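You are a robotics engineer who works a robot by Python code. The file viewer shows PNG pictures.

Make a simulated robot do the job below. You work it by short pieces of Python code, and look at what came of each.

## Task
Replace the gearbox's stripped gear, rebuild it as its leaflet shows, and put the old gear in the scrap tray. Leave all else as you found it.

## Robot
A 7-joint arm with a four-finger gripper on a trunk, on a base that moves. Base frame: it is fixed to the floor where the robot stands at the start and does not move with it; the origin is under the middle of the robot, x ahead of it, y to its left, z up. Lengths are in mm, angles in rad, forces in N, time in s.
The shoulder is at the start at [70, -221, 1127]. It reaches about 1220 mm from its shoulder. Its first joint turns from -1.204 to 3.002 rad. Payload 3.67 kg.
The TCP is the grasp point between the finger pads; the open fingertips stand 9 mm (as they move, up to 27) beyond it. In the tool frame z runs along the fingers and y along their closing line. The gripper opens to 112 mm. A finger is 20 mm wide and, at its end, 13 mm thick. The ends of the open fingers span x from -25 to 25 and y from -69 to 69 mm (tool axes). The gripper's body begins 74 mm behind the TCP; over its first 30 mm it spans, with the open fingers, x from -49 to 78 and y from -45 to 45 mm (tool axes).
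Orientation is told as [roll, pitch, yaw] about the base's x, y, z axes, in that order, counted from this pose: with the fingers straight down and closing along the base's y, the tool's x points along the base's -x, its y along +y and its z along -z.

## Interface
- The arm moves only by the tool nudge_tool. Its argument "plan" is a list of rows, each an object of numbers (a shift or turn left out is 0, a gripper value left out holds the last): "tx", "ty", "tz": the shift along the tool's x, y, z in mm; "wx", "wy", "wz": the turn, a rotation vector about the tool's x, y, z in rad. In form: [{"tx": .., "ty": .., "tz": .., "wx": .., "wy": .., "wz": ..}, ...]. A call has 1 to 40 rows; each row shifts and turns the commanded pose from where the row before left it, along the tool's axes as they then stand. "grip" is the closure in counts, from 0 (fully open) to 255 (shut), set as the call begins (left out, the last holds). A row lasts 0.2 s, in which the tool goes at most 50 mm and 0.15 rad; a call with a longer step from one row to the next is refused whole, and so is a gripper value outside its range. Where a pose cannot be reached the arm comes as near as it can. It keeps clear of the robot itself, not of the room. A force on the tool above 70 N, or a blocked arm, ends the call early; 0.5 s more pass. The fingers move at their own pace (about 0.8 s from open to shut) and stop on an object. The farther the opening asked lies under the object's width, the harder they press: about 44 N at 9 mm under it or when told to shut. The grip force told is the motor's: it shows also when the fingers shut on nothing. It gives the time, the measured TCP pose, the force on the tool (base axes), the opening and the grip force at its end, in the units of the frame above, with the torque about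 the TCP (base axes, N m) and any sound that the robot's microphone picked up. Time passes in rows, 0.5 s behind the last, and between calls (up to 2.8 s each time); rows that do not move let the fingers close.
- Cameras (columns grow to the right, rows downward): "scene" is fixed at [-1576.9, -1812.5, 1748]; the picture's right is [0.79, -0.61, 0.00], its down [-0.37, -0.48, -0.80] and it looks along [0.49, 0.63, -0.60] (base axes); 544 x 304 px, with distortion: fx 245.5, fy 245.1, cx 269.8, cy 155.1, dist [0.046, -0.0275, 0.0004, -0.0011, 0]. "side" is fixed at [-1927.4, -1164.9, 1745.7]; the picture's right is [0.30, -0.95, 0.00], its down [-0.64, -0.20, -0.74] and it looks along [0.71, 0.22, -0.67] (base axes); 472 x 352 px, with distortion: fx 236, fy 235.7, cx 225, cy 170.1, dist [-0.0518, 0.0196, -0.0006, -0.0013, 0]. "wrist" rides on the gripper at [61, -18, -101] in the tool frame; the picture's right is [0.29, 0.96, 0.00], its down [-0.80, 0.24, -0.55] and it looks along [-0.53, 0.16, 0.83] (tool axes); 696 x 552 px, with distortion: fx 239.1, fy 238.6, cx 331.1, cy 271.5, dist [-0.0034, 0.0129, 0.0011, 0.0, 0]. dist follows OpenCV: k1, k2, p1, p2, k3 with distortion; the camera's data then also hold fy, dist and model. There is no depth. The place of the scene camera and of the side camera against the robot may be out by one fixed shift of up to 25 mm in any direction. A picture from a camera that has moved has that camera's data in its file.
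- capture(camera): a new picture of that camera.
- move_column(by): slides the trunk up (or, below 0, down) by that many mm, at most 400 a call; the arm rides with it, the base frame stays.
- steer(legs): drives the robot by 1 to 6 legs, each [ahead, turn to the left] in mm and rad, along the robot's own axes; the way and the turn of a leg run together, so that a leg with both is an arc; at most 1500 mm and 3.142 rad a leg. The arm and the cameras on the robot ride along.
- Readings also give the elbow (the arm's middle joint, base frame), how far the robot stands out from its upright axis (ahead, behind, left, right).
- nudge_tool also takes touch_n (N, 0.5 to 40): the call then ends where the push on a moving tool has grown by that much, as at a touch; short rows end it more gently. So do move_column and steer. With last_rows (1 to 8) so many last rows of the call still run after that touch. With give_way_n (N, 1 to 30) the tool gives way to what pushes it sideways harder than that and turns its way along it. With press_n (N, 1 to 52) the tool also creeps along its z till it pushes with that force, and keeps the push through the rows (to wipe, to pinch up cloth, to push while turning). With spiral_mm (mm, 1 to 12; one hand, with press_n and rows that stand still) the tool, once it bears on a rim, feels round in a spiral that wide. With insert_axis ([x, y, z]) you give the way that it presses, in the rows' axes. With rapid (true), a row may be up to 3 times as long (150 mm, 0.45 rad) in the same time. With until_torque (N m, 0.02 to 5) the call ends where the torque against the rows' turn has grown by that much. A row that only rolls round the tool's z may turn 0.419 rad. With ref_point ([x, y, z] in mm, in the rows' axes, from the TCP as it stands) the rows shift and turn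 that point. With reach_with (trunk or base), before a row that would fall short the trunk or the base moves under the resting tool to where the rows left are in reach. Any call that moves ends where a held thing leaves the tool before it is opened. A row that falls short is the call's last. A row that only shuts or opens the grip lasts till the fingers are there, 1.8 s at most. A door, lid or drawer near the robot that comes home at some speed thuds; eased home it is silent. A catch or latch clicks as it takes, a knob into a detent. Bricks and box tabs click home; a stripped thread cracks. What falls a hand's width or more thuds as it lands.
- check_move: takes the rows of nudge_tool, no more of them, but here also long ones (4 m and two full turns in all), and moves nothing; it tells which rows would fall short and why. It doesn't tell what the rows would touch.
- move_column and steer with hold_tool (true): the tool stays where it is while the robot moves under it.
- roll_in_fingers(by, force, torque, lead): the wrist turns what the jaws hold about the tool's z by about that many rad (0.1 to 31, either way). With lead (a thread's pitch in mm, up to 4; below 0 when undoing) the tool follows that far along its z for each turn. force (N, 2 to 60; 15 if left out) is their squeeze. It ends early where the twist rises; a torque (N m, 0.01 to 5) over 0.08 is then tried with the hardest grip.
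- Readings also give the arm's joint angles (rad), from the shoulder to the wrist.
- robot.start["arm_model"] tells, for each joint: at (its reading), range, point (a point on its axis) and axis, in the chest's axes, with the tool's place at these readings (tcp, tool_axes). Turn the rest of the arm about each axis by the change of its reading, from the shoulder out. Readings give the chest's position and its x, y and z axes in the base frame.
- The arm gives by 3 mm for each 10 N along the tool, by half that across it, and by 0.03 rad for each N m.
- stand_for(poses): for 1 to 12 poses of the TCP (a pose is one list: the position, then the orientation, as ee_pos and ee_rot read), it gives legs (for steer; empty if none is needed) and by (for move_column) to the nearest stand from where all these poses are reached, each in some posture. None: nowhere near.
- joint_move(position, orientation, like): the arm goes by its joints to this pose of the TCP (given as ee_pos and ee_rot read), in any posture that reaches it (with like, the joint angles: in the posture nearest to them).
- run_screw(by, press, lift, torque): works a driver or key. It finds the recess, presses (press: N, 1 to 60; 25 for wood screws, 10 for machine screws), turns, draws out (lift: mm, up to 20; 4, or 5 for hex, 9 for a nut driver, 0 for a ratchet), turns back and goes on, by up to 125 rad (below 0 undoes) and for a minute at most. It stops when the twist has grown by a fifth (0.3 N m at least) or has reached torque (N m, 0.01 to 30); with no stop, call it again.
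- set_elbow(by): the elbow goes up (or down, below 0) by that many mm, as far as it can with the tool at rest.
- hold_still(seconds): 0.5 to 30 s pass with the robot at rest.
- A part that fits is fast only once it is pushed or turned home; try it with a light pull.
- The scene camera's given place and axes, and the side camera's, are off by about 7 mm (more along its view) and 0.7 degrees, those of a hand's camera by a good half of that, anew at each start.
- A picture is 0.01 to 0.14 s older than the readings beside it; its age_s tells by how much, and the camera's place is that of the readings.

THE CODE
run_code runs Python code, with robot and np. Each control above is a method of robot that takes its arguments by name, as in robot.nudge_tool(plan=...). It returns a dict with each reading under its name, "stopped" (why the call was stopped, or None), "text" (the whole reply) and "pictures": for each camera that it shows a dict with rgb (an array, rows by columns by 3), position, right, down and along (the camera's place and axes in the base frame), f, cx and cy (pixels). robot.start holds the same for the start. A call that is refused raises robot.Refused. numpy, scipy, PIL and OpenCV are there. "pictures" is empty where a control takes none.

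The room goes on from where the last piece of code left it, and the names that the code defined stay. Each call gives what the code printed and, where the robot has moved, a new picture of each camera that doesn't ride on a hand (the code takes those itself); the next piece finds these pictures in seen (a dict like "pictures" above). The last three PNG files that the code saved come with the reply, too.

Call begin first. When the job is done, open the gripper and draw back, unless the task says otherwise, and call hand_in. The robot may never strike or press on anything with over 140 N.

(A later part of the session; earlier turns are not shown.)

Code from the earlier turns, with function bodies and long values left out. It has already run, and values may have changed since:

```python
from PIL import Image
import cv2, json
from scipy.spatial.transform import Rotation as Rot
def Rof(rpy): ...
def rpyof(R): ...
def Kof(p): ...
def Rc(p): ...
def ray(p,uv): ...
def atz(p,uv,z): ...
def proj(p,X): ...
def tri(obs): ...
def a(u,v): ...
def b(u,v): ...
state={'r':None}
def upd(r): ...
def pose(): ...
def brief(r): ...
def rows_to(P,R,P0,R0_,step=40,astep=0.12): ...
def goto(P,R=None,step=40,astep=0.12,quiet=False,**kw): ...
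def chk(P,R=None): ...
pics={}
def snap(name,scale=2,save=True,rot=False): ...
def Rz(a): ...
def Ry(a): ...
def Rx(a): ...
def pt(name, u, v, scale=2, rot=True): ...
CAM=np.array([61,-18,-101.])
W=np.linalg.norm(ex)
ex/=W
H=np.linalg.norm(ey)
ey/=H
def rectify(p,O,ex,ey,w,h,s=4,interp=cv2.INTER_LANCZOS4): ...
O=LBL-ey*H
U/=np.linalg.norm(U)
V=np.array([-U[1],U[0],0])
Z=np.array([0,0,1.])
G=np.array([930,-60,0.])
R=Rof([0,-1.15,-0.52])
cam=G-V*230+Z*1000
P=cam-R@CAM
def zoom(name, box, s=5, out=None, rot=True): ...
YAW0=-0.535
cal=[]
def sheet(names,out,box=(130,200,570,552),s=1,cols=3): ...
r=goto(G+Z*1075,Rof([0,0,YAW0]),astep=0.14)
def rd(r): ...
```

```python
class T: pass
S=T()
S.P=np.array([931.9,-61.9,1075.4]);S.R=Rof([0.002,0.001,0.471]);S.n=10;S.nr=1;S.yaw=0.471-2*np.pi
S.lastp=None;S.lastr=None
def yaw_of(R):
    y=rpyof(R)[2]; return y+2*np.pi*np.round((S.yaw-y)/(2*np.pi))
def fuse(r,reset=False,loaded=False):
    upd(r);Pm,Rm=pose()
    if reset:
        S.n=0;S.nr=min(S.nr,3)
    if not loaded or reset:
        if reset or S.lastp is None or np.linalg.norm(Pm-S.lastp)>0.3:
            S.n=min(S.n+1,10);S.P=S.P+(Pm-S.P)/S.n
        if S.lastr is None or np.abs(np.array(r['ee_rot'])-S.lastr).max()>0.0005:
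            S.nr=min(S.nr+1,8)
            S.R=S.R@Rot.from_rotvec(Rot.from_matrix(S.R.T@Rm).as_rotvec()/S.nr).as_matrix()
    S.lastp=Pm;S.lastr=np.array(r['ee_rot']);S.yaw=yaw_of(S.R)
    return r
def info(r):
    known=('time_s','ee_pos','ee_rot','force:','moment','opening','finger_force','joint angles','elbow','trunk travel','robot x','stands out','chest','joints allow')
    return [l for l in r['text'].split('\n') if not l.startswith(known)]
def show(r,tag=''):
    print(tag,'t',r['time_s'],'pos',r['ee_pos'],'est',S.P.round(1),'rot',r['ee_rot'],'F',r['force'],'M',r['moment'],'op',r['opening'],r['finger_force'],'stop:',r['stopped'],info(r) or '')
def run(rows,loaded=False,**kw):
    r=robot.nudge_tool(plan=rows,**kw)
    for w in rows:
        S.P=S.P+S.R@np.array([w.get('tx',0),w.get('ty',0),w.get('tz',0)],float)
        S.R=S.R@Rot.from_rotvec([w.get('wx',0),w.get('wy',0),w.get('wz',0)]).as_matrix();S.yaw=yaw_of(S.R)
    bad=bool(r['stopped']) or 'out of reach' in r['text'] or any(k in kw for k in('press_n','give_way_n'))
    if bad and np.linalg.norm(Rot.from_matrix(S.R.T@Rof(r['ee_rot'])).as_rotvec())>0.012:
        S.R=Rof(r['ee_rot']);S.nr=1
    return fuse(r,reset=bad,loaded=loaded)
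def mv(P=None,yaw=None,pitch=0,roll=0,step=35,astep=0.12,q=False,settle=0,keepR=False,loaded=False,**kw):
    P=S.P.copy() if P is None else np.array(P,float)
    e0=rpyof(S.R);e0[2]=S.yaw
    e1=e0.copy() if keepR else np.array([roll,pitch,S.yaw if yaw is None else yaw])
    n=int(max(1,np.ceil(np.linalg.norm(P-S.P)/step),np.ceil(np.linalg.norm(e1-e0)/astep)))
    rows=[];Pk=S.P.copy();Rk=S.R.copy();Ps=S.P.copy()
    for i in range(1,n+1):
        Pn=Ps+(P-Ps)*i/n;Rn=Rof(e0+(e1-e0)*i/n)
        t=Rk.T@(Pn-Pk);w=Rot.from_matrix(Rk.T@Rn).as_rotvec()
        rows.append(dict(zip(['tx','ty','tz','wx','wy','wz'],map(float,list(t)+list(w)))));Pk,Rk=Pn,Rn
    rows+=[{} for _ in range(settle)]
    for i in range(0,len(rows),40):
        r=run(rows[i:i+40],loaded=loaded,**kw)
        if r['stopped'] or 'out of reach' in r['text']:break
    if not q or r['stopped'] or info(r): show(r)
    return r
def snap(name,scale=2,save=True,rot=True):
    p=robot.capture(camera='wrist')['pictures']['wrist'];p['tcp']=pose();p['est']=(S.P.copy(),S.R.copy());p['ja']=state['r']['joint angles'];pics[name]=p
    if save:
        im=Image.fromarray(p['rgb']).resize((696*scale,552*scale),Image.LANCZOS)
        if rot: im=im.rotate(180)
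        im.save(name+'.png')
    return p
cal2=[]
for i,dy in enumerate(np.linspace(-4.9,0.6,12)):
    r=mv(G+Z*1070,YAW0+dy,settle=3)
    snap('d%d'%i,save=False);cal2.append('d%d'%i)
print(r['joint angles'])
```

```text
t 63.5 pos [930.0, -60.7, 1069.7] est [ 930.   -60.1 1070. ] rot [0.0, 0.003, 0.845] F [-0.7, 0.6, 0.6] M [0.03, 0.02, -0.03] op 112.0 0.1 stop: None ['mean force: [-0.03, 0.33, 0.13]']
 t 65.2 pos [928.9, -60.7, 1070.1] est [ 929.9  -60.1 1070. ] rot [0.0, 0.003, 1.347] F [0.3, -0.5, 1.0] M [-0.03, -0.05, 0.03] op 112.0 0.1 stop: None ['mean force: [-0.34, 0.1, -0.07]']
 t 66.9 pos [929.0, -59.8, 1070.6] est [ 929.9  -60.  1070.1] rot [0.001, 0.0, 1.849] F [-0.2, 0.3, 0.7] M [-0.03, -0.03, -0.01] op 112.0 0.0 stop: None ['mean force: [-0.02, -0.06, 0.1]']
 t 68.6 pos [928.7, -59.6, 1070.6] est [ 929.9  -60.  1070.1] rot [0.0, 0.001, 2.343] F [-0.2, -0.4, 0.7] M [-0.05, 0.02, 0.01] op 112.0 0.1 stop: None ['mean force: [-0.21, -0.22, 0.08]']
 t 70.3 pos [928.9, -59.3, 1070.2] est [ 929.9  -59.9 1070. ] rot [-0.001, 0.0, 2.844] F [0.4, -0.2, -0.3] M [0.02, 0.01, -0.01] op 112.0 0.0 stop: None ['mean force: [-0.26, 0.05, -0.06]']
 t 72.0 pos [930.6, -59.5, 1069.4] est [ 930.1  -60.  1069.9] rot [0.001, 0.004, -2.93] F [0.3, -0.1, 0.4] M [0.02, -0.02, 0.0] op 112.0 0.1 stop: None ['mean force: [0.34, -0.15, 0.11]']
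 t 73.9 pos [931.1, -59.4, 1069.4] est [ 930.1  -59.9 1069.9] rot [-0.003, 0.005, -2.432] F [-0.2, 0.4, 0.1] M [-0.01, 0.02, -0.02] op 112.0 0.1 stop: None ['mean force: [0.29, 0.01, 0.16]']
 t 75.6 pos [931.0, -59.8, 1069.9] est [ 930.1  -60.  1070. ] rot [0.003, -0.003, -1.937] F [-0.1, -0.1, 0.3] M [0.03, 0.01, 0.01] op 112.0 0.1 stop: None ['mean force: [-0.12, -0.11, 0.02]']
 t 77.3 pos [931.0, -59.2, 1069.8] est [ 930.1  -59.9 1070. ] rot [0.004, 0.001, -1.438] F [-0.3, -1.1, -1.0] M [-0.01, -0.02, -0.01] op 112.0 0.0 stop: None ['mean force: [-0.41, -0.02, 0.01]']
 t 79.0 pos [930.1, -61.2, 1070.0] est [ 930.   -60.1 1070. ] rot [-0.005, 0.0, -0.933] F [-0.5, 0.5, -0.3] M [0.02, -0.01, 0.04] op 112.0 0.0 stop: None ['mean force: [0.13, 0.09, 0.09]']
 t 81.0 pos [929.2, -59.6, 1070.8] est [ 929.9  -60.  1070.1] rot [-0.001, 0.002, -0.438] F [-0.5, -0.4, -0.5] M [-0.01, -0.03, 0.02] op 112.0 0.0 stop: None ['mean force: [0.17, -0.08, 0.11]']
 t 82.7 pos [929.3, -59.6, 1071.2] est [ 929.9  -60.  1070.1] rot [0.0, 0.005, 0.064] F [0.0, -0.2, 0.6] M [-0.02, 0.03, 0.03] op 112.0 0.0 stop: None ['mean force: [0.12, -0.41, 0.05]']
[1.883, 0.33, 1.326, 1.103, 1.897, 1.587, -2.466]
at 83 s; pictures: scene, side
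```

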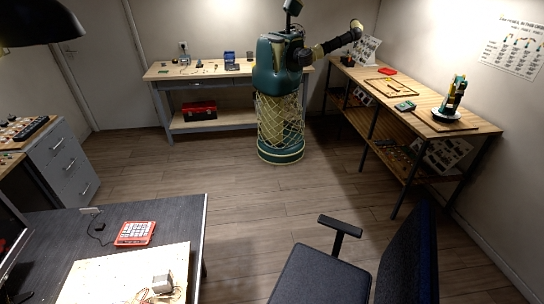

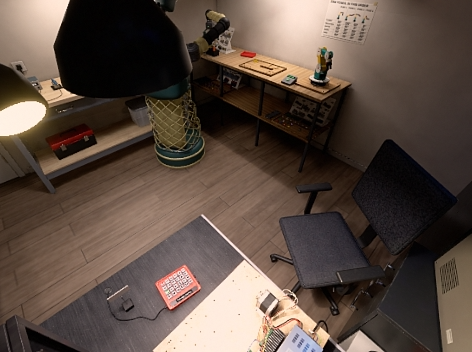

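```python
ts=[];Rs=[]
for n in cal+cal2:
    p=pics[n];P_,R_=p['tcp'];ts.append(R_.T@(p['position']-P_));Rs.append(R_.T@Rc(p))
print(np.mean(ts,0),np.std(ts,0))
T0=np.mean(ts,0);RC0=Rot.from_matrix(Rs).mean().as_matrix();print(RC0)
HE=dict(t=T0.copy(),R=RC0.copy())
def cam_of(p,P_=None,R_=None,he=None):
    he=he or HE
    if P_ is None: P_,R_=p.get('fit') or p.get('est') or p['tcp']
    q=dict(p);q['position']=P_+R_@he['t'];M=R_@he['R'];q['right'],q['down'],q['along']=M.T
    return q
def cm(n): return cam_of(pics[n])
def top(n,c,z,w,h=None,s=6):
    h=h or w
    O=np.array([c[0],c[1],z])-U*w/2+V*h/2
    return rectify(cm(n),O,U,-V,w,h,s,cv2.INTER_CUBIC)
def grid(ims,out,cols):
    h,w=ims[0].shape[:2];Sx=np.zeros((h*((len(ims)+cols-1)//cols),w*cols,3),np.uint8)
    for i,im in enumerate(ims):Sx[h*(i//cols):h*(i//cols+1),w*(i%cols):w*(i%cols+1)]=im
    Image.fromarray(Sx).save(out)
grid([top(n,G,992,260,120,2) for n in cal2],'sh.png',3)
```

```text
[  61.173  -18.551 -100.62 ] [0.878 0.785 0.855]
[[ 0.288 -0.797 -0.53 ]
 [ 0.958  0.24   0.16 ]
 [ 0.    -0.554  0.833]]
at 83 s; pictures: sh.png
```

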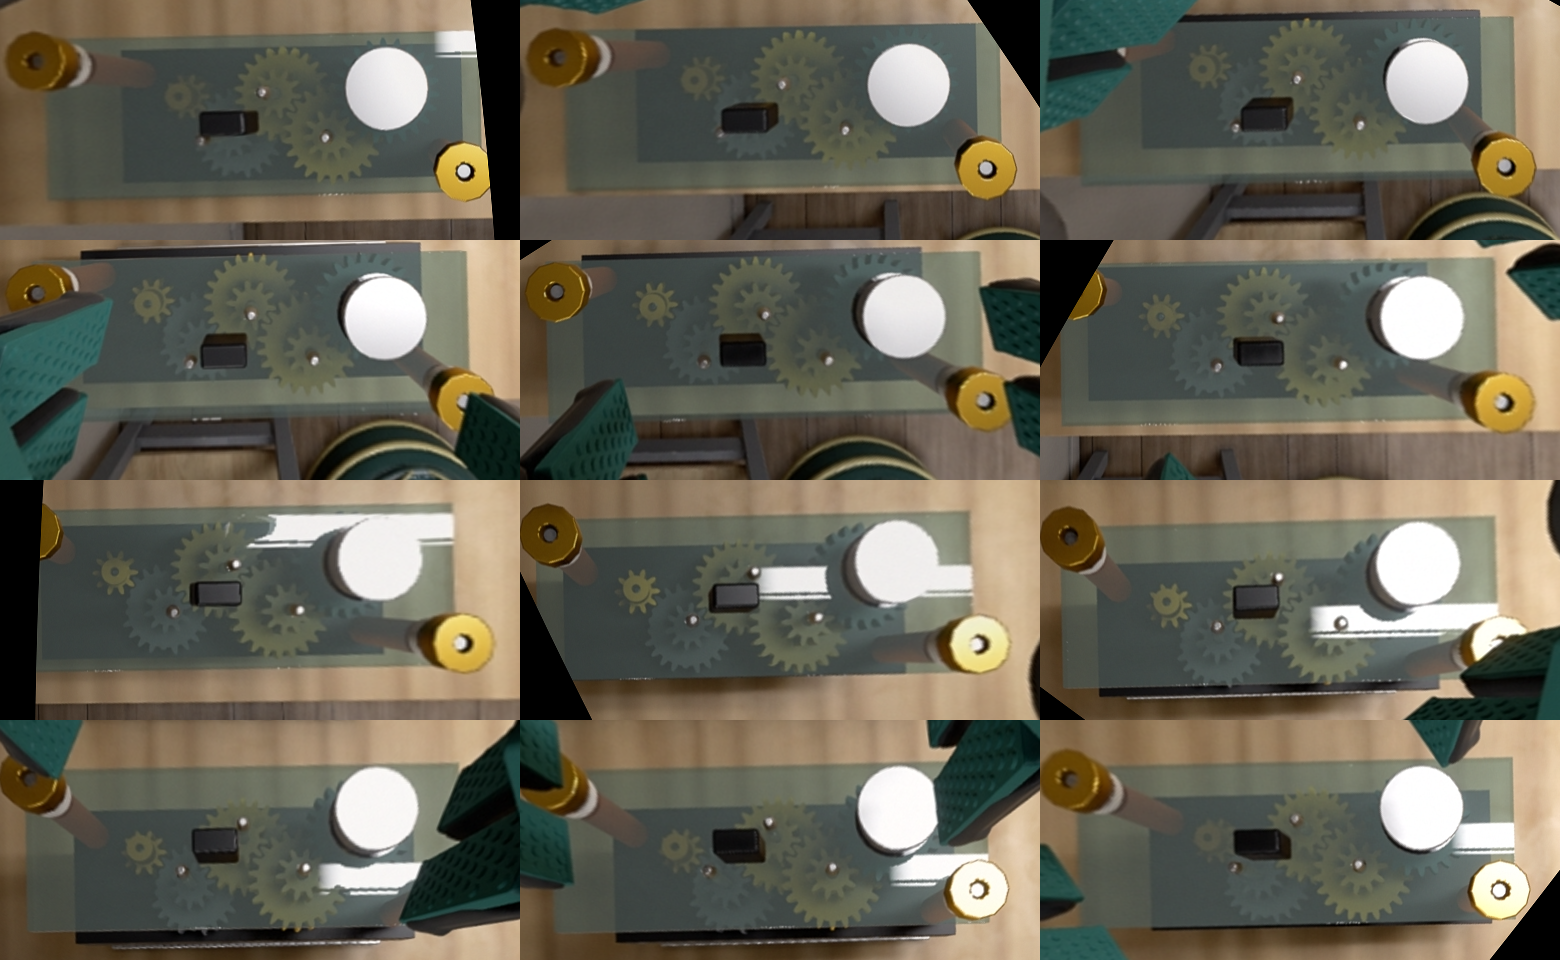

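```python
cal3=[]
for i,(u,v,z) in enumerate([(0,0,1140),(-60,0,1070),(-60,50,1070),(0,50,1050),(70,50,1070),(70,-10,1070),(0,-30,1050),(20,20,1040)]):
    r=mv(G+U*u+V*v+Z*z,YAW0,settle=2,q=True) if False else mv(G+U*u+V*v+Z*z,YAW0,q=True)
    upd(robot.hold_still(seconds=0.5))
    snap('e%d'%i,save=False);cal3.append('e%d'%i)
for n in cal2+cal3:
    p=pics[n];P_,R_=p['est'];print(n,R_.T@(p['position']-P_),Rot.from_matrix(RC0.T@R_.T@Rc(p)).as_rotvec()*1000,p['tcp'][0]-P_)
grid([top(n,G,992,260,120,2) for n in cal3+['f1']],'sh.png',3)
```

```text
d0 [  61.787  -18.206 -100.037] [ 0.859 -1.19   0.84 ] [ 0.   -0.63 -0.27]
d1 [  61.504  -18.754 -100.929] [-0.502  0.89  -2.111] [-0.99 -0.63  0.09]
d2 [  60.665  -17.938 -100.844] [ 0.734  0.388 -1.671] [-0.9   0.18  0.54]
d3 [  61.371  -16.458 -100.528] [ 0.111 -2.859  3.871] [-1.17  0.36  0.54]
d4 [ 60.708 -18.331 -99.677] [-0.931 -2.115  2.305] [-0.99  0.63  0.18]
d5 [  60.428  -19.12  -100.528] [ 2.017  4.408 -1.295] [ 0.54  0.45 -0.54]
d6 [  60.282  -18.353 -101.015] [ 1.256  1.942 -1.533] [ 0.99  0.54 -0.54]
d7 [ 60.534 -19.003 -99.64 ] [-3.282  1.757  1.481] [ 0.9   0.18 -0.09]
d8 [ 60.687 -19.942 -99.922] [-1.598  1.072  5.823] [ 0.9   0.72 -0.18]
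d9 [  61.047  -18.395 -100.989] [ 1.489 -0.906 -4.379] [ 0.09 -1.08  0.  ]
d10 [  62.685  -18.284 -100.702] [ 2.129 -3.798  0.81 ] [-0.72  0.36  0.72]
d11 [  61.164  -17.616 -101.242] [ 3.052 -0.409  0.533] [-0.63  0.36  1.08]
e0 [  63.459  -18.448 -101.252] [-1.04  -1.124 -2.427] [-0.63  1.09  0.13]
e1 [  63.387  -17.495 -102.319] [-3.021  0.582 -1.293] [0.426 0.593 0.2  ]
e2 [  61.836  -19.656 -101.971] [-1.431 -1.064 -2.332] [ 0.27  -1.164  1.26 ]
e3 [  60.088  -17.968 -100.26 ] [-2.472  0.041 -3.707] [1.804 0.403 0.53 ]
e4 [ 62.165 -19.375 -99.931] [-0.796 -0.104 -0.945] [-1.121 -0.468 -1.21 ]
e5 [  62.929  -15.505 -100.882] [-0.832  0.899 -0.77 ] [-0.084  2.617 -0.54 ]
e6 [  61.489  -18.745 -101.06 ] [ 0.003  2.036 -1.999] [-1.537  0.528  1.47 ]
e7 [  61.005  -17.955 -100.047] [-2.58  -1.443  0.052] [ 1.059 -1.186  0.45 ]
at 97 s; pictures: scene, side, sh.png
```

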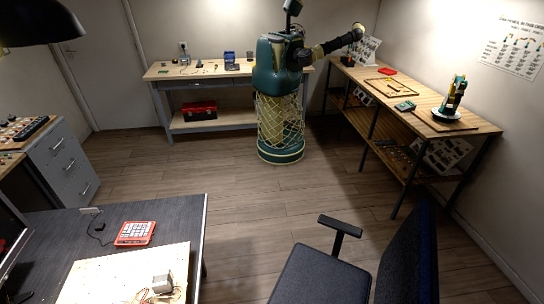

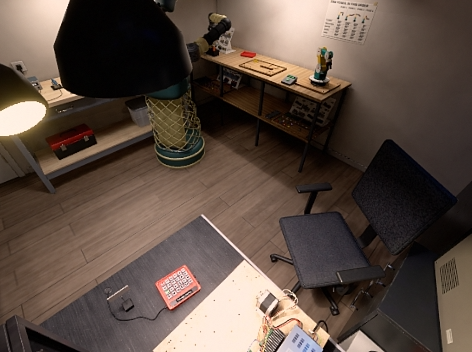

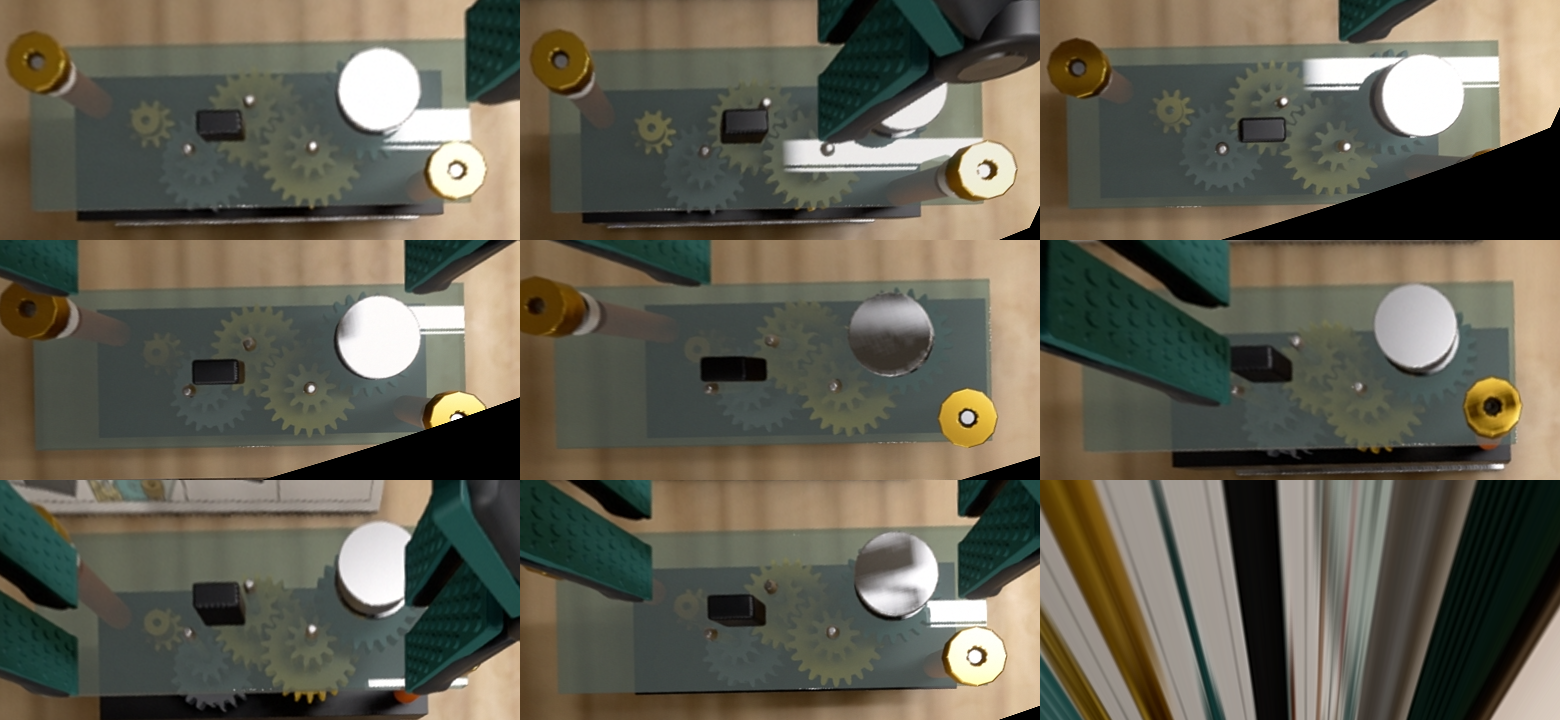

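```python
from scipy.optimize import least_squares
def sheetpick(names,x,y):
    i=int(y//240)*3+int(x//520);n=names[i]
    X=np.array([G[0],G[1],992.])+U*((x%520)/2-130)+V*(60-(y%240)/2)
    return n,proj(cm(n),X)[0]
pk2={'pul':[(386,88),(908,85),(1427,82),(385,317),(904,316),(1421,317),(380,558),(897,561),(1418,563),(377,808),(899,808),(1421,807)],
'nR':[(464,172),(986,169),(1505,166),(984,400),(1503,402),(462,643),(979,644),(977,889),(1499,889)],
'p3':[(325,137),(845,129),(1360,124),(314,359),(828,359),(1342,364),(299,609),(818,617),(1341,623),(305,868),(832,867),(1358,864)],
'p2':[(262,92),(782,84),(1297,78),(251,314),(765,314),(1279,318),(235,565),(754,572),(1278,577),(243,821),(769,822),(1296,819)],
'p1':[(202,141),(1236,127),(190,362),(704,361),(1217,366),(173,611),(693,620),(1217,626),(182,871),(709,871),(1236,867)],
'nL':[(35,61),(555,56),(36,292),(555,292),(549,534),(1070,535),(1069,779)]}
pk3={'pul':[(379,89),(1422,95),(378,337),(891,334),(1415,326),(896,574)],
'nR':[(455,170),(986,170),(968,418),(1492,406),(975,656)],
'p3':[(313,147),(828,149),(1346,146),(310,388),(836,385),(1358,386),(312,631),(832,632)],
'p2':[(249,100),(766,102),(1283,101),(250,344),(772,342),(1296,341),(249,584),(771,586)],
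'p1':[(189,149),(705,151),(1222,149),(189,391),(712,389),(1238,390),(189,633),(711,634)],
'nL':[(35,60),(560,59),(1076,68),(30,309),(541,306)]}
obs=[]
for names,pk in((cal2,pk2),(cal3,pk3)):
    for k,l in pk.items():
        for x,y in l:
            n,uv=sheetpick(names,x,y);obs.append((k,n,uv,0.6))
# leaflet correspondences by template matching in the rectified sheet
def fingermask():
    st=np.array([pics[n]['rgb'] for n in cal2+cal3]).astype(float)
    m=np.zeros((552,696),np.uint8)
    poly=np.array([(0,0),(1392,0),(1392,220),(1200,400),(1310,720),(1290,775),(1000,800),(925,785),(930,520),(840,470),(830,430),(520,375),(580,490),(520,590),(475,645),(320,540),(200,490),(250,340),(0,100)])/2
    cv2.fillPoly(m,[np.round(np.array([695,551])-poly).astype(np.int32)],255);return m
FM=fingermask()
def rect_m(q,O,ex,ey,w,h,s):
    im=rectify(q,O,ex,ey,w,h,s,cv2.INTER_CUBIC);q2=dict(q);q2['rgb']=255-FM
    return im,rectify(q2,O,ex,ey,w,h,s,cv2.INTER_NEAREST)>0
def leaf_obs(ref,others,s=1.5):
    out=[]
    I0,M0=rect_m(cm(ref),O,ex,ey,W,H,s);g0=cv2.GaussianBlur(cv2.cvtColor(I0,cv2.COLOR_RGB2GRAY),(0,0),1.5)
    er=cv2.erode(M0.astype('u1'),np.ones((45,45)),borderValue=0)
    pts=cv2.goodFeaturesToTrack(g0,40,0.05,35,mask=er,blockSize=9)[:,0].astype(int)
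    for j,(x,y) in enumerate(pts): out.append((ref+'_%d'%j,ref,proj(cm(ref),O+ex*x/s+ey*y/s)[0],0.3))
    for n in others:
        I,M=rect_m(cm(n),O,ex,ey,W,H,s);g=cv2.cvtColor(I,cv2.COLOR_RGB2GRAY);c=0
        for j,(x,y) in enumerate(pts):
            h=20;r_=22
            x0,y0,x1,y1=max(x-h-r_,0),max(y-h-r_,0),min(x+h+r_+1,g.shape[1]),min(y+h+r_+1,g.shape[0])
            res=cv2.matchTemplate(g[y0:y1,x0:x1],g0[y-h:y+h+1,x-h:x+h+1],cv2.TM_CCOEFF_NORMED)
            _,mx,_,(a_,b_)=cv2.minMaxLoc(res)
            if mx<0.88 or a_ in(0,res.shape[1]-1) or b_ in (0,res.shape[0]-1):continue
            xx,yy=x0+a_+h,y0+b_+h
            if not M[yy-h:yy+h+1,xx-h:xx+h+1].all():continue
            dx=.5*(res[b_,a_-1]-res[b_,a_+1])/(res[b_,a_-1]-2*mx+res[b_,a_+1]);dy=.5*(res[b_-1,a_]-res[b_+1,a_])/(res[b_-1,a_]-2*mx+res[b_+1,a_])
            out.append((ref+'_%d'%j,n,proj(cm(n),O+ex*(xx+dx)/s+ey*(yy+dy)/s)[0],0.3));c+=1
        print(n,c,end='; ')
    return out
oth=['a1','a2','l1','l2','l3','g1','t1','f1']+cal+cal2+cal3
lo=leaf_obs('l3',[n for n in oth if n!='l3'])+leaf_obs('l1',[n for n in oth if n!='l1'])
def bundle(obs,fit_he=True):
    from collections import Counter
    cnt=Counter(o[0] for o in obs);obs=[o for o in obs if cnt[o[0]]>=2]
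    ks=sorted({o[0] for o in obs});ns=sorted({o[1] for o in obs})
    X0=np.array([tri([(cm(o[1]),o[2]) for o in obs if o[0]==k])[0] for k in ks])
    ki=np.array([ks.index(o[0]) for o in obs]);ni=np.array([ns.index(o[1]) for o in obs])
    p0=pics[ns[0]]
    nn=cv2.undistortPoints(np.array([[o[2]] for o in obs],float),Kof(p0),np.array(p0['dist']))[:,0];sg=np.array([o[3] for o in obs])
    Pv=np.array([(pics[n].get('est') or pics[n]['tcp'])[0] for n in ns]);Rv=np.array([(pics[n].get('est') or pics[n]['tcp'])[1] for n in ns])
    sp=np.array([0.6 if 'est' in pics[n] else 0.9 for n in ns])
    def unpack(x):
        he=dict(t=T0+x[:3],R=Rot.from_rotvec(x[3:6]/1000).as_matrix()@RC0) if fit_he else HE
        d=x[6:6+6*len(ns)].reshape(-1,6)
        return he,d,Pv+d[:,:3],Rot.from_rotvec(d[:,3:]/1000).as_matrix()@Rv,X0+x[6+6*len(ns):].reshape(-1,3)
    def f(x):
        he,d,P_,R_,X=unpack(x)
        Cc=P_+R_@he['t'];M=R_@he['R']
        c=np.einsum('nij,ni->nj',M[ni],X[ki]-Cc[ni])
        e=(c[:,:2]/c[:,2:]-nn)*239/sg[:,None]
        e=e/np.sqrt(np.sqrt(1+(e**2).sum(1,keepdims=True)/4))
        return np.r_[e.ravel(),(d[:,:3]/sp[:,None]).ravel(),(d[:,3:]/2.5).ravel(),x[:3]/5,x[3:6]/10]
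    s=least_squares(f,np.zeros(6+6*len(ns)+3*len(ks)),max_nfev=30)
    he,d,P_,R_,X=unpack(s.x)
    cov=np.linalg.inv(s.jac.T@s.jac)
    print('\nHE',s.x[:6],'+-',np.sqrt(np.diag(cov))[:6],'rms',np.sqrt(np.mean(s.fun[:2*len(obs)]**2)))
    return he,dict(zip(ns,d)),{n:(P_[i],R_[i]) for i,n in enumerate(ns)},dict(zip(ks,X))
he,dv,fits,XP=bundle(obs+lo)
for n in dv: print(n,dv[n].round(1))
for k in pk2: print(k,XP[k])
```

```text
a1 28; a2 40; l1 12; l2 26; g1 10; t1 0; f1 14; c0 11; c1 9; c2 1; c3 16; c4 11; c5 3; c6 0; code7:12: RuntimeWarning: overflow encountered in cast
  mx=(p['f']*xd+p['cx']).astype('f4');my=(p.get('fy',p['f'])*yd+p['cy']).astype('f4')
c7 2; c8 4; d0 1; d1 6; d2 2; d3 0; d4 0; d5 3; d6 12; d7 12; d8 12; d9 6; d10 8; d11 1; e0 16; e1 10; e2 12; e3 8; e4 8; e5 6; e6 1; e7 7; a1 18; a2 28; l2 22; l3 11; g1 2; t1 0; f1 25; c0 3; c1 0; c2 0; c3 5; c4 6; c5 0; c6 0; c7 0; c8 2; d0 1; d1 2; d2 0; d3 0; d4 0; d5 0; d6 2; d7 5; d8 5; d9 1; d10 0; d11 0; e0 5; e1 1; e2 4; e3 1; e4 0; e5 0; e6 0; e7 0; 
HE [-6.153 -0.788 -2.289 -3.274  3.786  3.617] +- [0.254 0.22  0.657 0.737 0.841 1.562] rms 0.2970551708264666
a1 [ 0.7  0.1 -0.5  1.  -0.5 -1. ]
a2 [ 0.5 -0.3  0.3 -2.5  1.8  1.6]
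c0 [-0.3  0.5 -0.2  1.6  0.5 -0.6]
c1 [ 0.2  0.1 -0.5  0.2  0.6  0.1]
c2 [-0.1 -0.2 -0.1 -0.3  0.2 -0.3]
c3 [-0.2 -0.6  0.  -0.5  0.8 -0.1]
c4 [-0.4  0.2  0.3  0.7 -1.1 -0.7]
c5 [-1.1 -0.2 -0.1 -0.3  1.6 -1.2]
c7 [ 0.7 -1.2 -0.  -1.8 -0.8 -2.5]
c8 [-0.2 -0.   0.3 -0.1  0.3 -0.1]
d0 [ 0.4 -0.3 -0.2 -0.1 -0.5 -0.8]
d1 [-0.1  0.1 -0.2  0.8 -1.   1.8]
d10 [-0.4 -0.1 -0.2 -0.5  2.6 -2.2]
d11 [-0.9 -0.1 -0.1  0.1  2.6 -1.4]
d2 [-0.  -0.3 -0.1 -0.1  0.   1.4]
d3 [-0.5  0.1 -0.1 -0.3  0.6 -0.4]
d4 [-0.2  0.4 -0.1  0.4  0.9 -2.5]
d5 [ 0.   0.2 -0.3  1.3 -0.1  1.9]
d6 [-0.1  0.1 -0.8  2.   0.5  1.5]
d7 [ 0.1  0.1 -0.1 -2.  -1.  -1.6]
d8 [-0.1  0.5 -0.1  0.1 -2.6 -3. ]
d9 [ 0.2  0.  -0.1 -2.2  1.5  3.1]
e0 [-0.2  0.4 -0.   0.5  0.4  1.5]
e1 [-0.1  0.5  0.8 -0.2 -1.5  2.3]
e2 [-0.2 -0.9  1.  -1.7 -1.9  1.8]
e3 [ 1.  -0.9  0.8 -0.4 -0.3  1.4]
e4 [-0.  -0.3 -0.5 -0.5  1.9 -0.2]
e5 [-0.4  1.8  0.1  2.4 -0.5  1.3]
e6 [-0.1  0.5 -0.   0.5 -0.9  1.5]
e7 [ 1.  -1.   0.7  0.4  0.8  0.7]
f1 [ 0.3  0.1  0.5 -0.3 -3.   0.6]
g1 [ 1.2 -0.3  0.1 -0.2 -1.6 -0.5]
l1 [-0.1  1.4 -2.   3.   2.7 -1.2]
l2 [ 0.4  0.3  0.7 -0.3 -0.9 -0.7]
l3 [-0.3 -1.6 -0.1  0.2 -2.2 -0.8]
pul [ 915.314 -118.587 1002.915]
nR [ 863.009 -129.646 1005.527]
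p3 [910.288 -78.876 988.54 ]
p2 [946.93  -63.108 988.809]
p1 [941.815 -23.321 987.737]
nL [1010.436   15.757 1005.449]
at 97 s; pictures: none, as the robot has not moved
```

```python
HE=he
for n in fits: pics[n]['fit']=fits[n]
print(HE)
def top(n,c,z,w,h=None,s=6,gridmm=0):
    h=h or w
    O_=np.array([c[0],c[1],z])-U*w/2+V*h/2
    im=rectify(cm(n),O_,U,-V,w,h,s,cv2.INTER_CUBIC).copy()
    if gridmm:
        for u in np.arange(-(w//2//gridmm)*gridmm,w/2,gridmm):
            for v in np.arange(-(h//2//gridmm)*gridmm,h/2,gridmm):
                cv2.drawMarker(im,(int(round((u+w/2)*s)),int(round((h/2-v)*s))),(255,0,255) if (u or v) else (255,0,0),cv2.MARKER_CROSS,5 if (u or v) else 14,1)
    return im
ims=[top(n,G,986,260,120,3) for n in ['e0','d6','d4','d1','e4','d9']]
grid(ims,'sh.png',2)
r=mv(G+U*250+Z*1060,YAW0)
gp={}
for g in [0,80,120,160,180,200,225,255]:
    r=run([{}]*4,grip=g);gp[g]=r['opening'];snap('gr%d'%g,save=False)
print(gp)
sheet(['gr%d'%g for g in gp],'sh2.png',box=(180,170,560,440),s=1.4)
```

```text
{'t': array([  55.02 ,  -19.339, -102.909]), 'R': array([[ 0.285, -0.8  , -0.528],
       [ 0.959,  0.235,  0.161],
       [-0.004, -0.552,  0.834]])}
 t 98.9 pos [801.2, -273.3, 1061.1] est [ 802.4 -274.9 1060.1] rot [0.001, -0.002, -0.533] F [-0.1, -0.2, -0.4] M [-0.03, 0.01, 0.05] op 112.0 0.1 stop: None 
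{0: 112.0, 80: 77.0, 120: 58.7, 160: 41.9, 180: 32.9, 200: 23.8, 225: 12.8, 255: 0.0}
at 108 s; pictures: scene, side, sh.png, sh2.png
```

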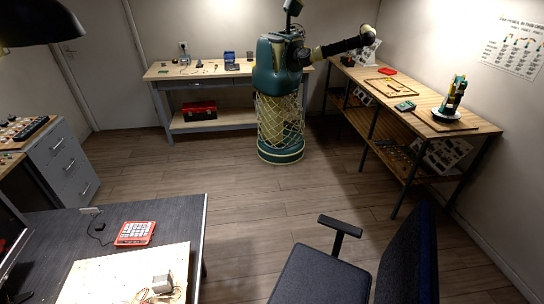

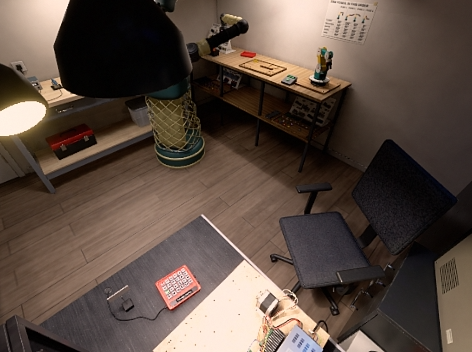

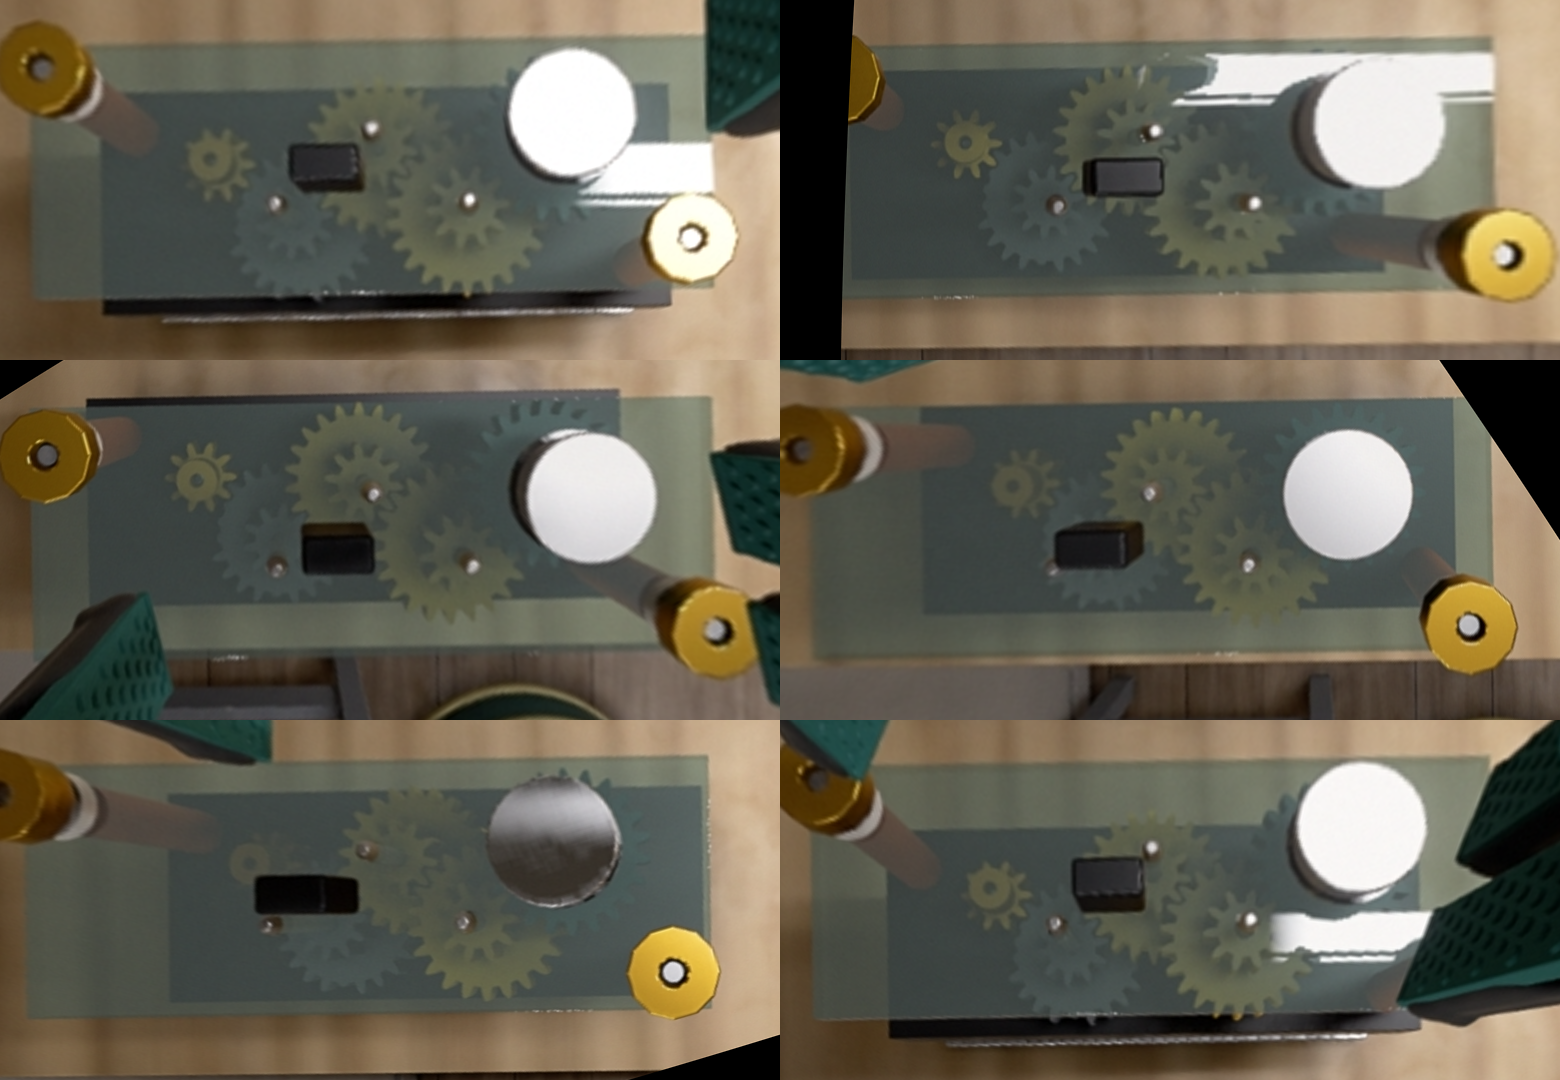

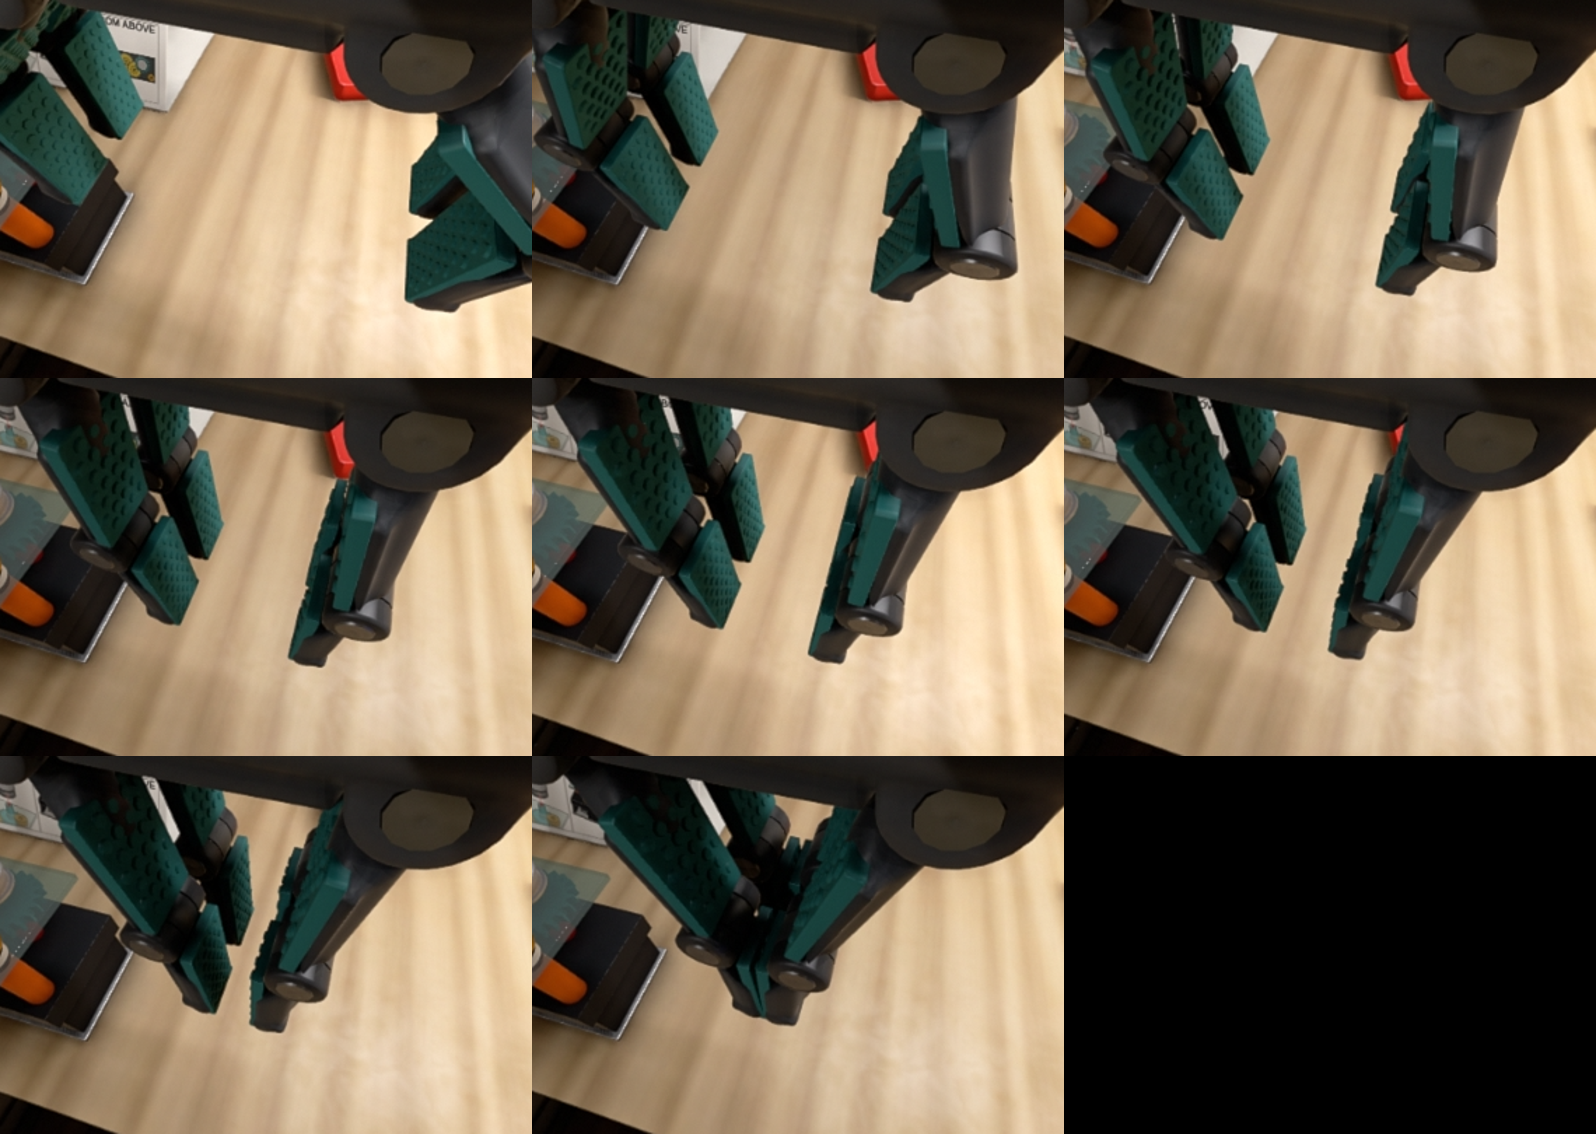

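```python
def toolcam():
    q=dict(pics['gr0']);q['position']=HE['t'];q['right'],q['down'],q['along']=HE['R'].T;return q
TC=toolcam()
def sp(x,y):
    u=180+((x%532)+.5)/1.4-.5;v=170+((y%378)+.5)/1.4-.5;return (695-u,551-v)
def aty(q,uv,y):
    o,d=ray(q,uv);return o+d*(y-o[1])/d[1]
for g,l in {0:[(78,205),(108,160),(121,138),(143,107)],80:[(667,229),(689,187),(702,164),(718,132)],120:[(1223,239),(1243,198),(1254,174),(1269,143)],160:[(179,624),(198,581),(207,558),(222,525)],180:[(723,628),(741,585),(749,561),(764,527)],200:[(1266,631),(1283,588),(1291,564),(1305,530)]}.items():
    print(g,gp[g],[aty(TC,sp(*x),gp[g]/2).round(1) for x in l])
print('table',XP['l3_0'])
print(tri([(cm('l3'),pt('l3',872,1034)[1]),(cm('g1'),pt('g1',893,606)[1]),(cm('a1'),pt('a1',733,707)[1]),(cm('a2'),pt('a2',716,888)[1])]))
r=run([{}]*3,grip=180)
r=mv(G+U*250+Z*905,YAW0)
r=mv(G+U*250+Z*860,YAW0,step=2,touch_n=3)
r=upd(robot.hold_still(seconds=0.5));show(r)
```

```text
0 112.0 [array([25.4, 56. ,  5.3]), array([ 5.4, 56. ,  5.7]), array([-5. , 56. ,  5.1]), array([-23.2,  56. ,   6.3])]
80 77.0 [array([24.5, 38.5, 17.8]), array([ 5.8, 38.5, 17.9]), array([-6.2, 38.5, 18.8]), array([-23.7,  38.5,  18.2])]
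120 58.7 [array([24.7, 29.4, 21. ]), array([ 6.4, 29.4, 21.6]), array([-5.3, 29.4, 21.3]), array([-22.6,  29.4,  21.7])]
160 41.9 [array([25., 21., 21.]), array([ 6.3, 21. , 21.4]), array([-4.1, 21. , 20.2]), array([-22.3,  21. ,  21.1])]
180 32.9 [array([24.8, 16.5, 22.4]), array([ 6.1, 16.5, 22.9]), array([-4. , 16.5, 20.3]), array([-23. ,  16.5,  21.8])]
200 23.8 [array([24.8, 11.9, 21.8]), array([ 6.5, 11.9, 22.2]), array([-3.7, 11.9, 20. ]), array([-22.2,  11.9,  21.2])]
table [1133.597 -190.152 1011.789]
(array([1020.03 , -220.803,  868.363]), [1.59, 0.97, 0.93, 0.3])
 t 110.9 pos [803.0, -276.3, 902.3] est [ 802.5 -275.2  904.7] rot [-0.001, -0.001, -0.533] F [0.2, -0.3, 0.2] M [0.02, 0.03, -0.01] op 33.0 0.0 stop: None 
 t 113.5 pos [802.3, -276.4, 887.4] est [ 802.3 -276.4  887.4] rot [-0.001, -0.001, -0.533] F [-0.2, -0.7, 1.8] M [0.0, 0.0, 0.0] op 33.0 0.0 stop: stopped in row 11: the force on the tool changed by as much as was asked; the commanded pose now lies on the row's line, as far along as the tool got ["stopped in row 11: the force on the tool changed by as much as was asked; the commanded pose now lies on the row's line, as far along as the tool got"]
 t 114.0 pos [802.3, -276.5, 887.4] est [ 802.3 -276.4  887.4] rot [-0.001, -0.001, -0.533] F [0.8, -0.5, 1.2] M [0.03, 0.03, 0.02] op 33.0 0.1 stop: None ['mean force: [0.73, -0.18, 1.27]']
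at 114 s; pictures: scene, side
```

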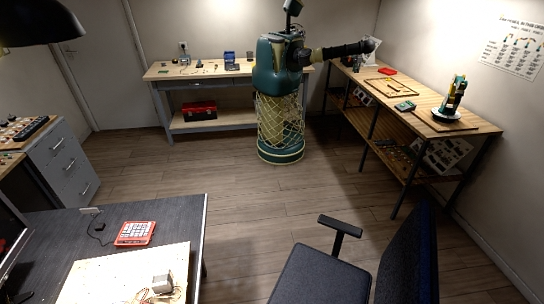

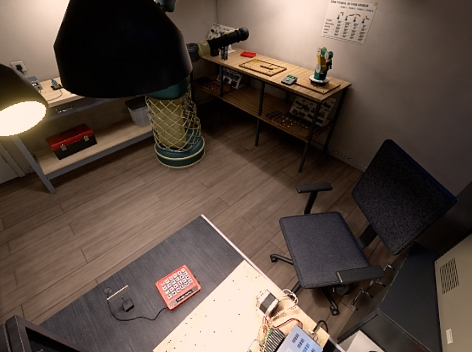

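```python
B=G+U*250
tipz={}
for g in [100,130,200,235]:
    mv(B+Z*895,YAW0,q=True)
    r=run([{}]*3,grip=g)
    r=mv(B+Z*875,YAW0,step=1,touch_n=2.5,q=True)
    r=upd(robot.hold_still(seconds=0.5));show(r)
mv(B+Z*960,YAW0,q=True)
snap('tb0',save=False)
def ncc_z(n1,n2,c,w,h,zs):
    out=[]
    for z in zs:
        a_=cv2.cvtColor(top(n1,c,z,w,h,1),cv2.COLOR_RGB2GRAY).astype('f4');b_=cv2.cvtColor(top(n2,c,z,w,h,1),cv2.COLOR_RGB2GRAY).astype('f4')
        a_=cv2.GaussianBlur(a_,(0,0),1.5)-cv2.GaussianBlur(a_,(0,0),8);b_=cv2.GaussianBlur(b_,(0,0),1.5)-cv2.GaussianBlur(b_,(0,0),8)
        out.append(np.corrcoef(a_.ravel(),b_.ravel())[0,1])
    i=np.argmax(out);return zs[i],out[i]
zs=np.arange(850,880,0.5)
print(ncc_z('t1','gr0',G+U*240+V*40,90,120,zs),ncc_z('t1','a1',G+U*240+V*40,90,120,zs),ncc_z('gr0','a1',G+U*240+V*40,90,120,zs),ncc_z('gr0','e5',G+U*200+V*0,60,80,zs))
def side(n,c,w,h,s=6,nrm=None):
    a_=U if nrm is None else nrm
    O_=np.array(c,float)-a_*w/2+Z*h/2
    im=rectify(cm(n),O_,a_,-Z,w,h,s,cv2.INTER_CUBIC)
    im=(255*(im/255.)**0.6).astype('u1')
    for z in np.arange(np.ceil((c[2]-h/2)/5)*5,c[2]+h/2,5):
        y=int(round((c[2]+h/2-z)*s));cv2.line(im,(0,y),(14,y),(255,0,0),1);cv2.line(im,(int(w*s/2)-4,y),(int(w*s/2)+4,y),(255,0,0),1)
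        if z%10==0:cv2.putText(im,'%d'%z,(16,y+4),0,0.45,(255,0,0),1)
    return im
grid([side('f1',[*XP[k][:2],975],70,90,7) for k in['nL','p1','p2','p3','pul','nR']],'sh.png',3)
```

```text
t 118.8 pos [804.9, -276.0, 885.4] est [ 804.9 -276.   885.4] rot [-0.001, -0.001, -0.533] F [0.1, -0.2, -0.1] M [-0.01, 0.01, -0.01] op 68.1 0.0 stop: stopped in row 13: the force on the tool changed by as much as was asked; the commanded pose now lies on the row's line, as far along as the tool got ["stopped in row 13: the force on the tool changed by as much as was asked; the commanded pose now lies on the row's line, as far along as the tool got"]
 t 119.3 pos [804.9, -276.0, 885.4] est [ 804.9 -276.   885.4] rot [-0.001, -0.001, -0.533] F [-0.8, 0.6, 1.0] M [-0.02, 0.0, 0.01] op 68.1 0.3 stop: None ['mean force: [0.02, 0.03, 0.85]']
 t 123.2 pos [802.9, -274.2, 884.8] est [ 802.9 -274.2  884.8] rot [-0.001, 0.0, -0.533] F [0.7, 0.2, 0.3] M [0.01, 0.07, 0.02] op 54.5 0.0 stop: stopped in row 9: the force on the tool changed by as much as was asked; the commanded pose now lies on the row's line, as far along as the tool got ["stopped in row 9: the force on the tool changed by as much as was asked; the commanded pose now lies on the row's line, as far along as the tool got"]
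 t 123.7 pos [802.9, -274.2, 884.8] est [ 802.9 -274.2  884.8] rot [-0.001, 0.0, -0.533] F [0.2, 0.9, 1.1] M [-0.04, 0.04, -0.02] op 54.5 0.2 stop: None ['mean force: [-0.21, 0.46, 1.35]']
 t 127.9 pos [800.9, -274.7, 887.7] est [ 800.9 -274.7  887.7] rot [-0.001, 0.0, -0.533] F [1.1, -0.6, 1.9] M [-0.03, -0.02, 0.0] op 23.7 0.0 stop: stopped in row 10: the force on the tool changed by as much as was asked; the commanded pose now lies on the row's line, as far along as the tool got ["stopped in row 10: the force on the tool changed by as much as was asked; the commanded pose now lies on the row's line, as far along as the tool got"]
 t 128.4 pos [800.9, -274.7, 887.7] est [ 800.9 -274.7  887.7] rot [-0.001, 0.0, -0.533] F [0.2, 0.8, 1.8] M [-0.02, 0.05, 0.0] op 23.7 0.0 stop: None ['mean force: [0.45, 0.54, 2.1]']
 t 132.9 pos [803.7, -275.3, 886.3] est [ 803.7 -275.3  886.3] rot [0.001, 0.0, -0.533] F [-0.2, -0.5, 0.8] M [-0.02, 0.0, -0.02] op 8.1 0.1 stop: stopped in row 12: the force on the tool changed by as much as was asked; the commanded pose now lies on the row's line, as far along as the tool got ["stopped in row 12: the force on the tool changed by as much as was asked; the commanded pose now lies on the row's line, as far along as the tool got"]
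 t 133.4 pos [803.3, -275.3, 886.3] est [ 803.7 -275.3  886.3] rot [0.001, 0.0, -0.533] F [0.9, 0.2, 1.5] M [-0.03, -0.01, 0.02] op 8.1 0.0 stop: None ['mean force: [0.2, 0.44, 0.95]']
(np.float64(861.5), np.float64(0.8313554455586024)) (np.float64(862.0), np.float64(0.7138698921413176)) (np.float64(863.0), np.float64(0.9137310209049739)) (np.float64(860.0), np.float64(0.22269108880841898))
at 135 s; pictures: scene, side, sh.png
```

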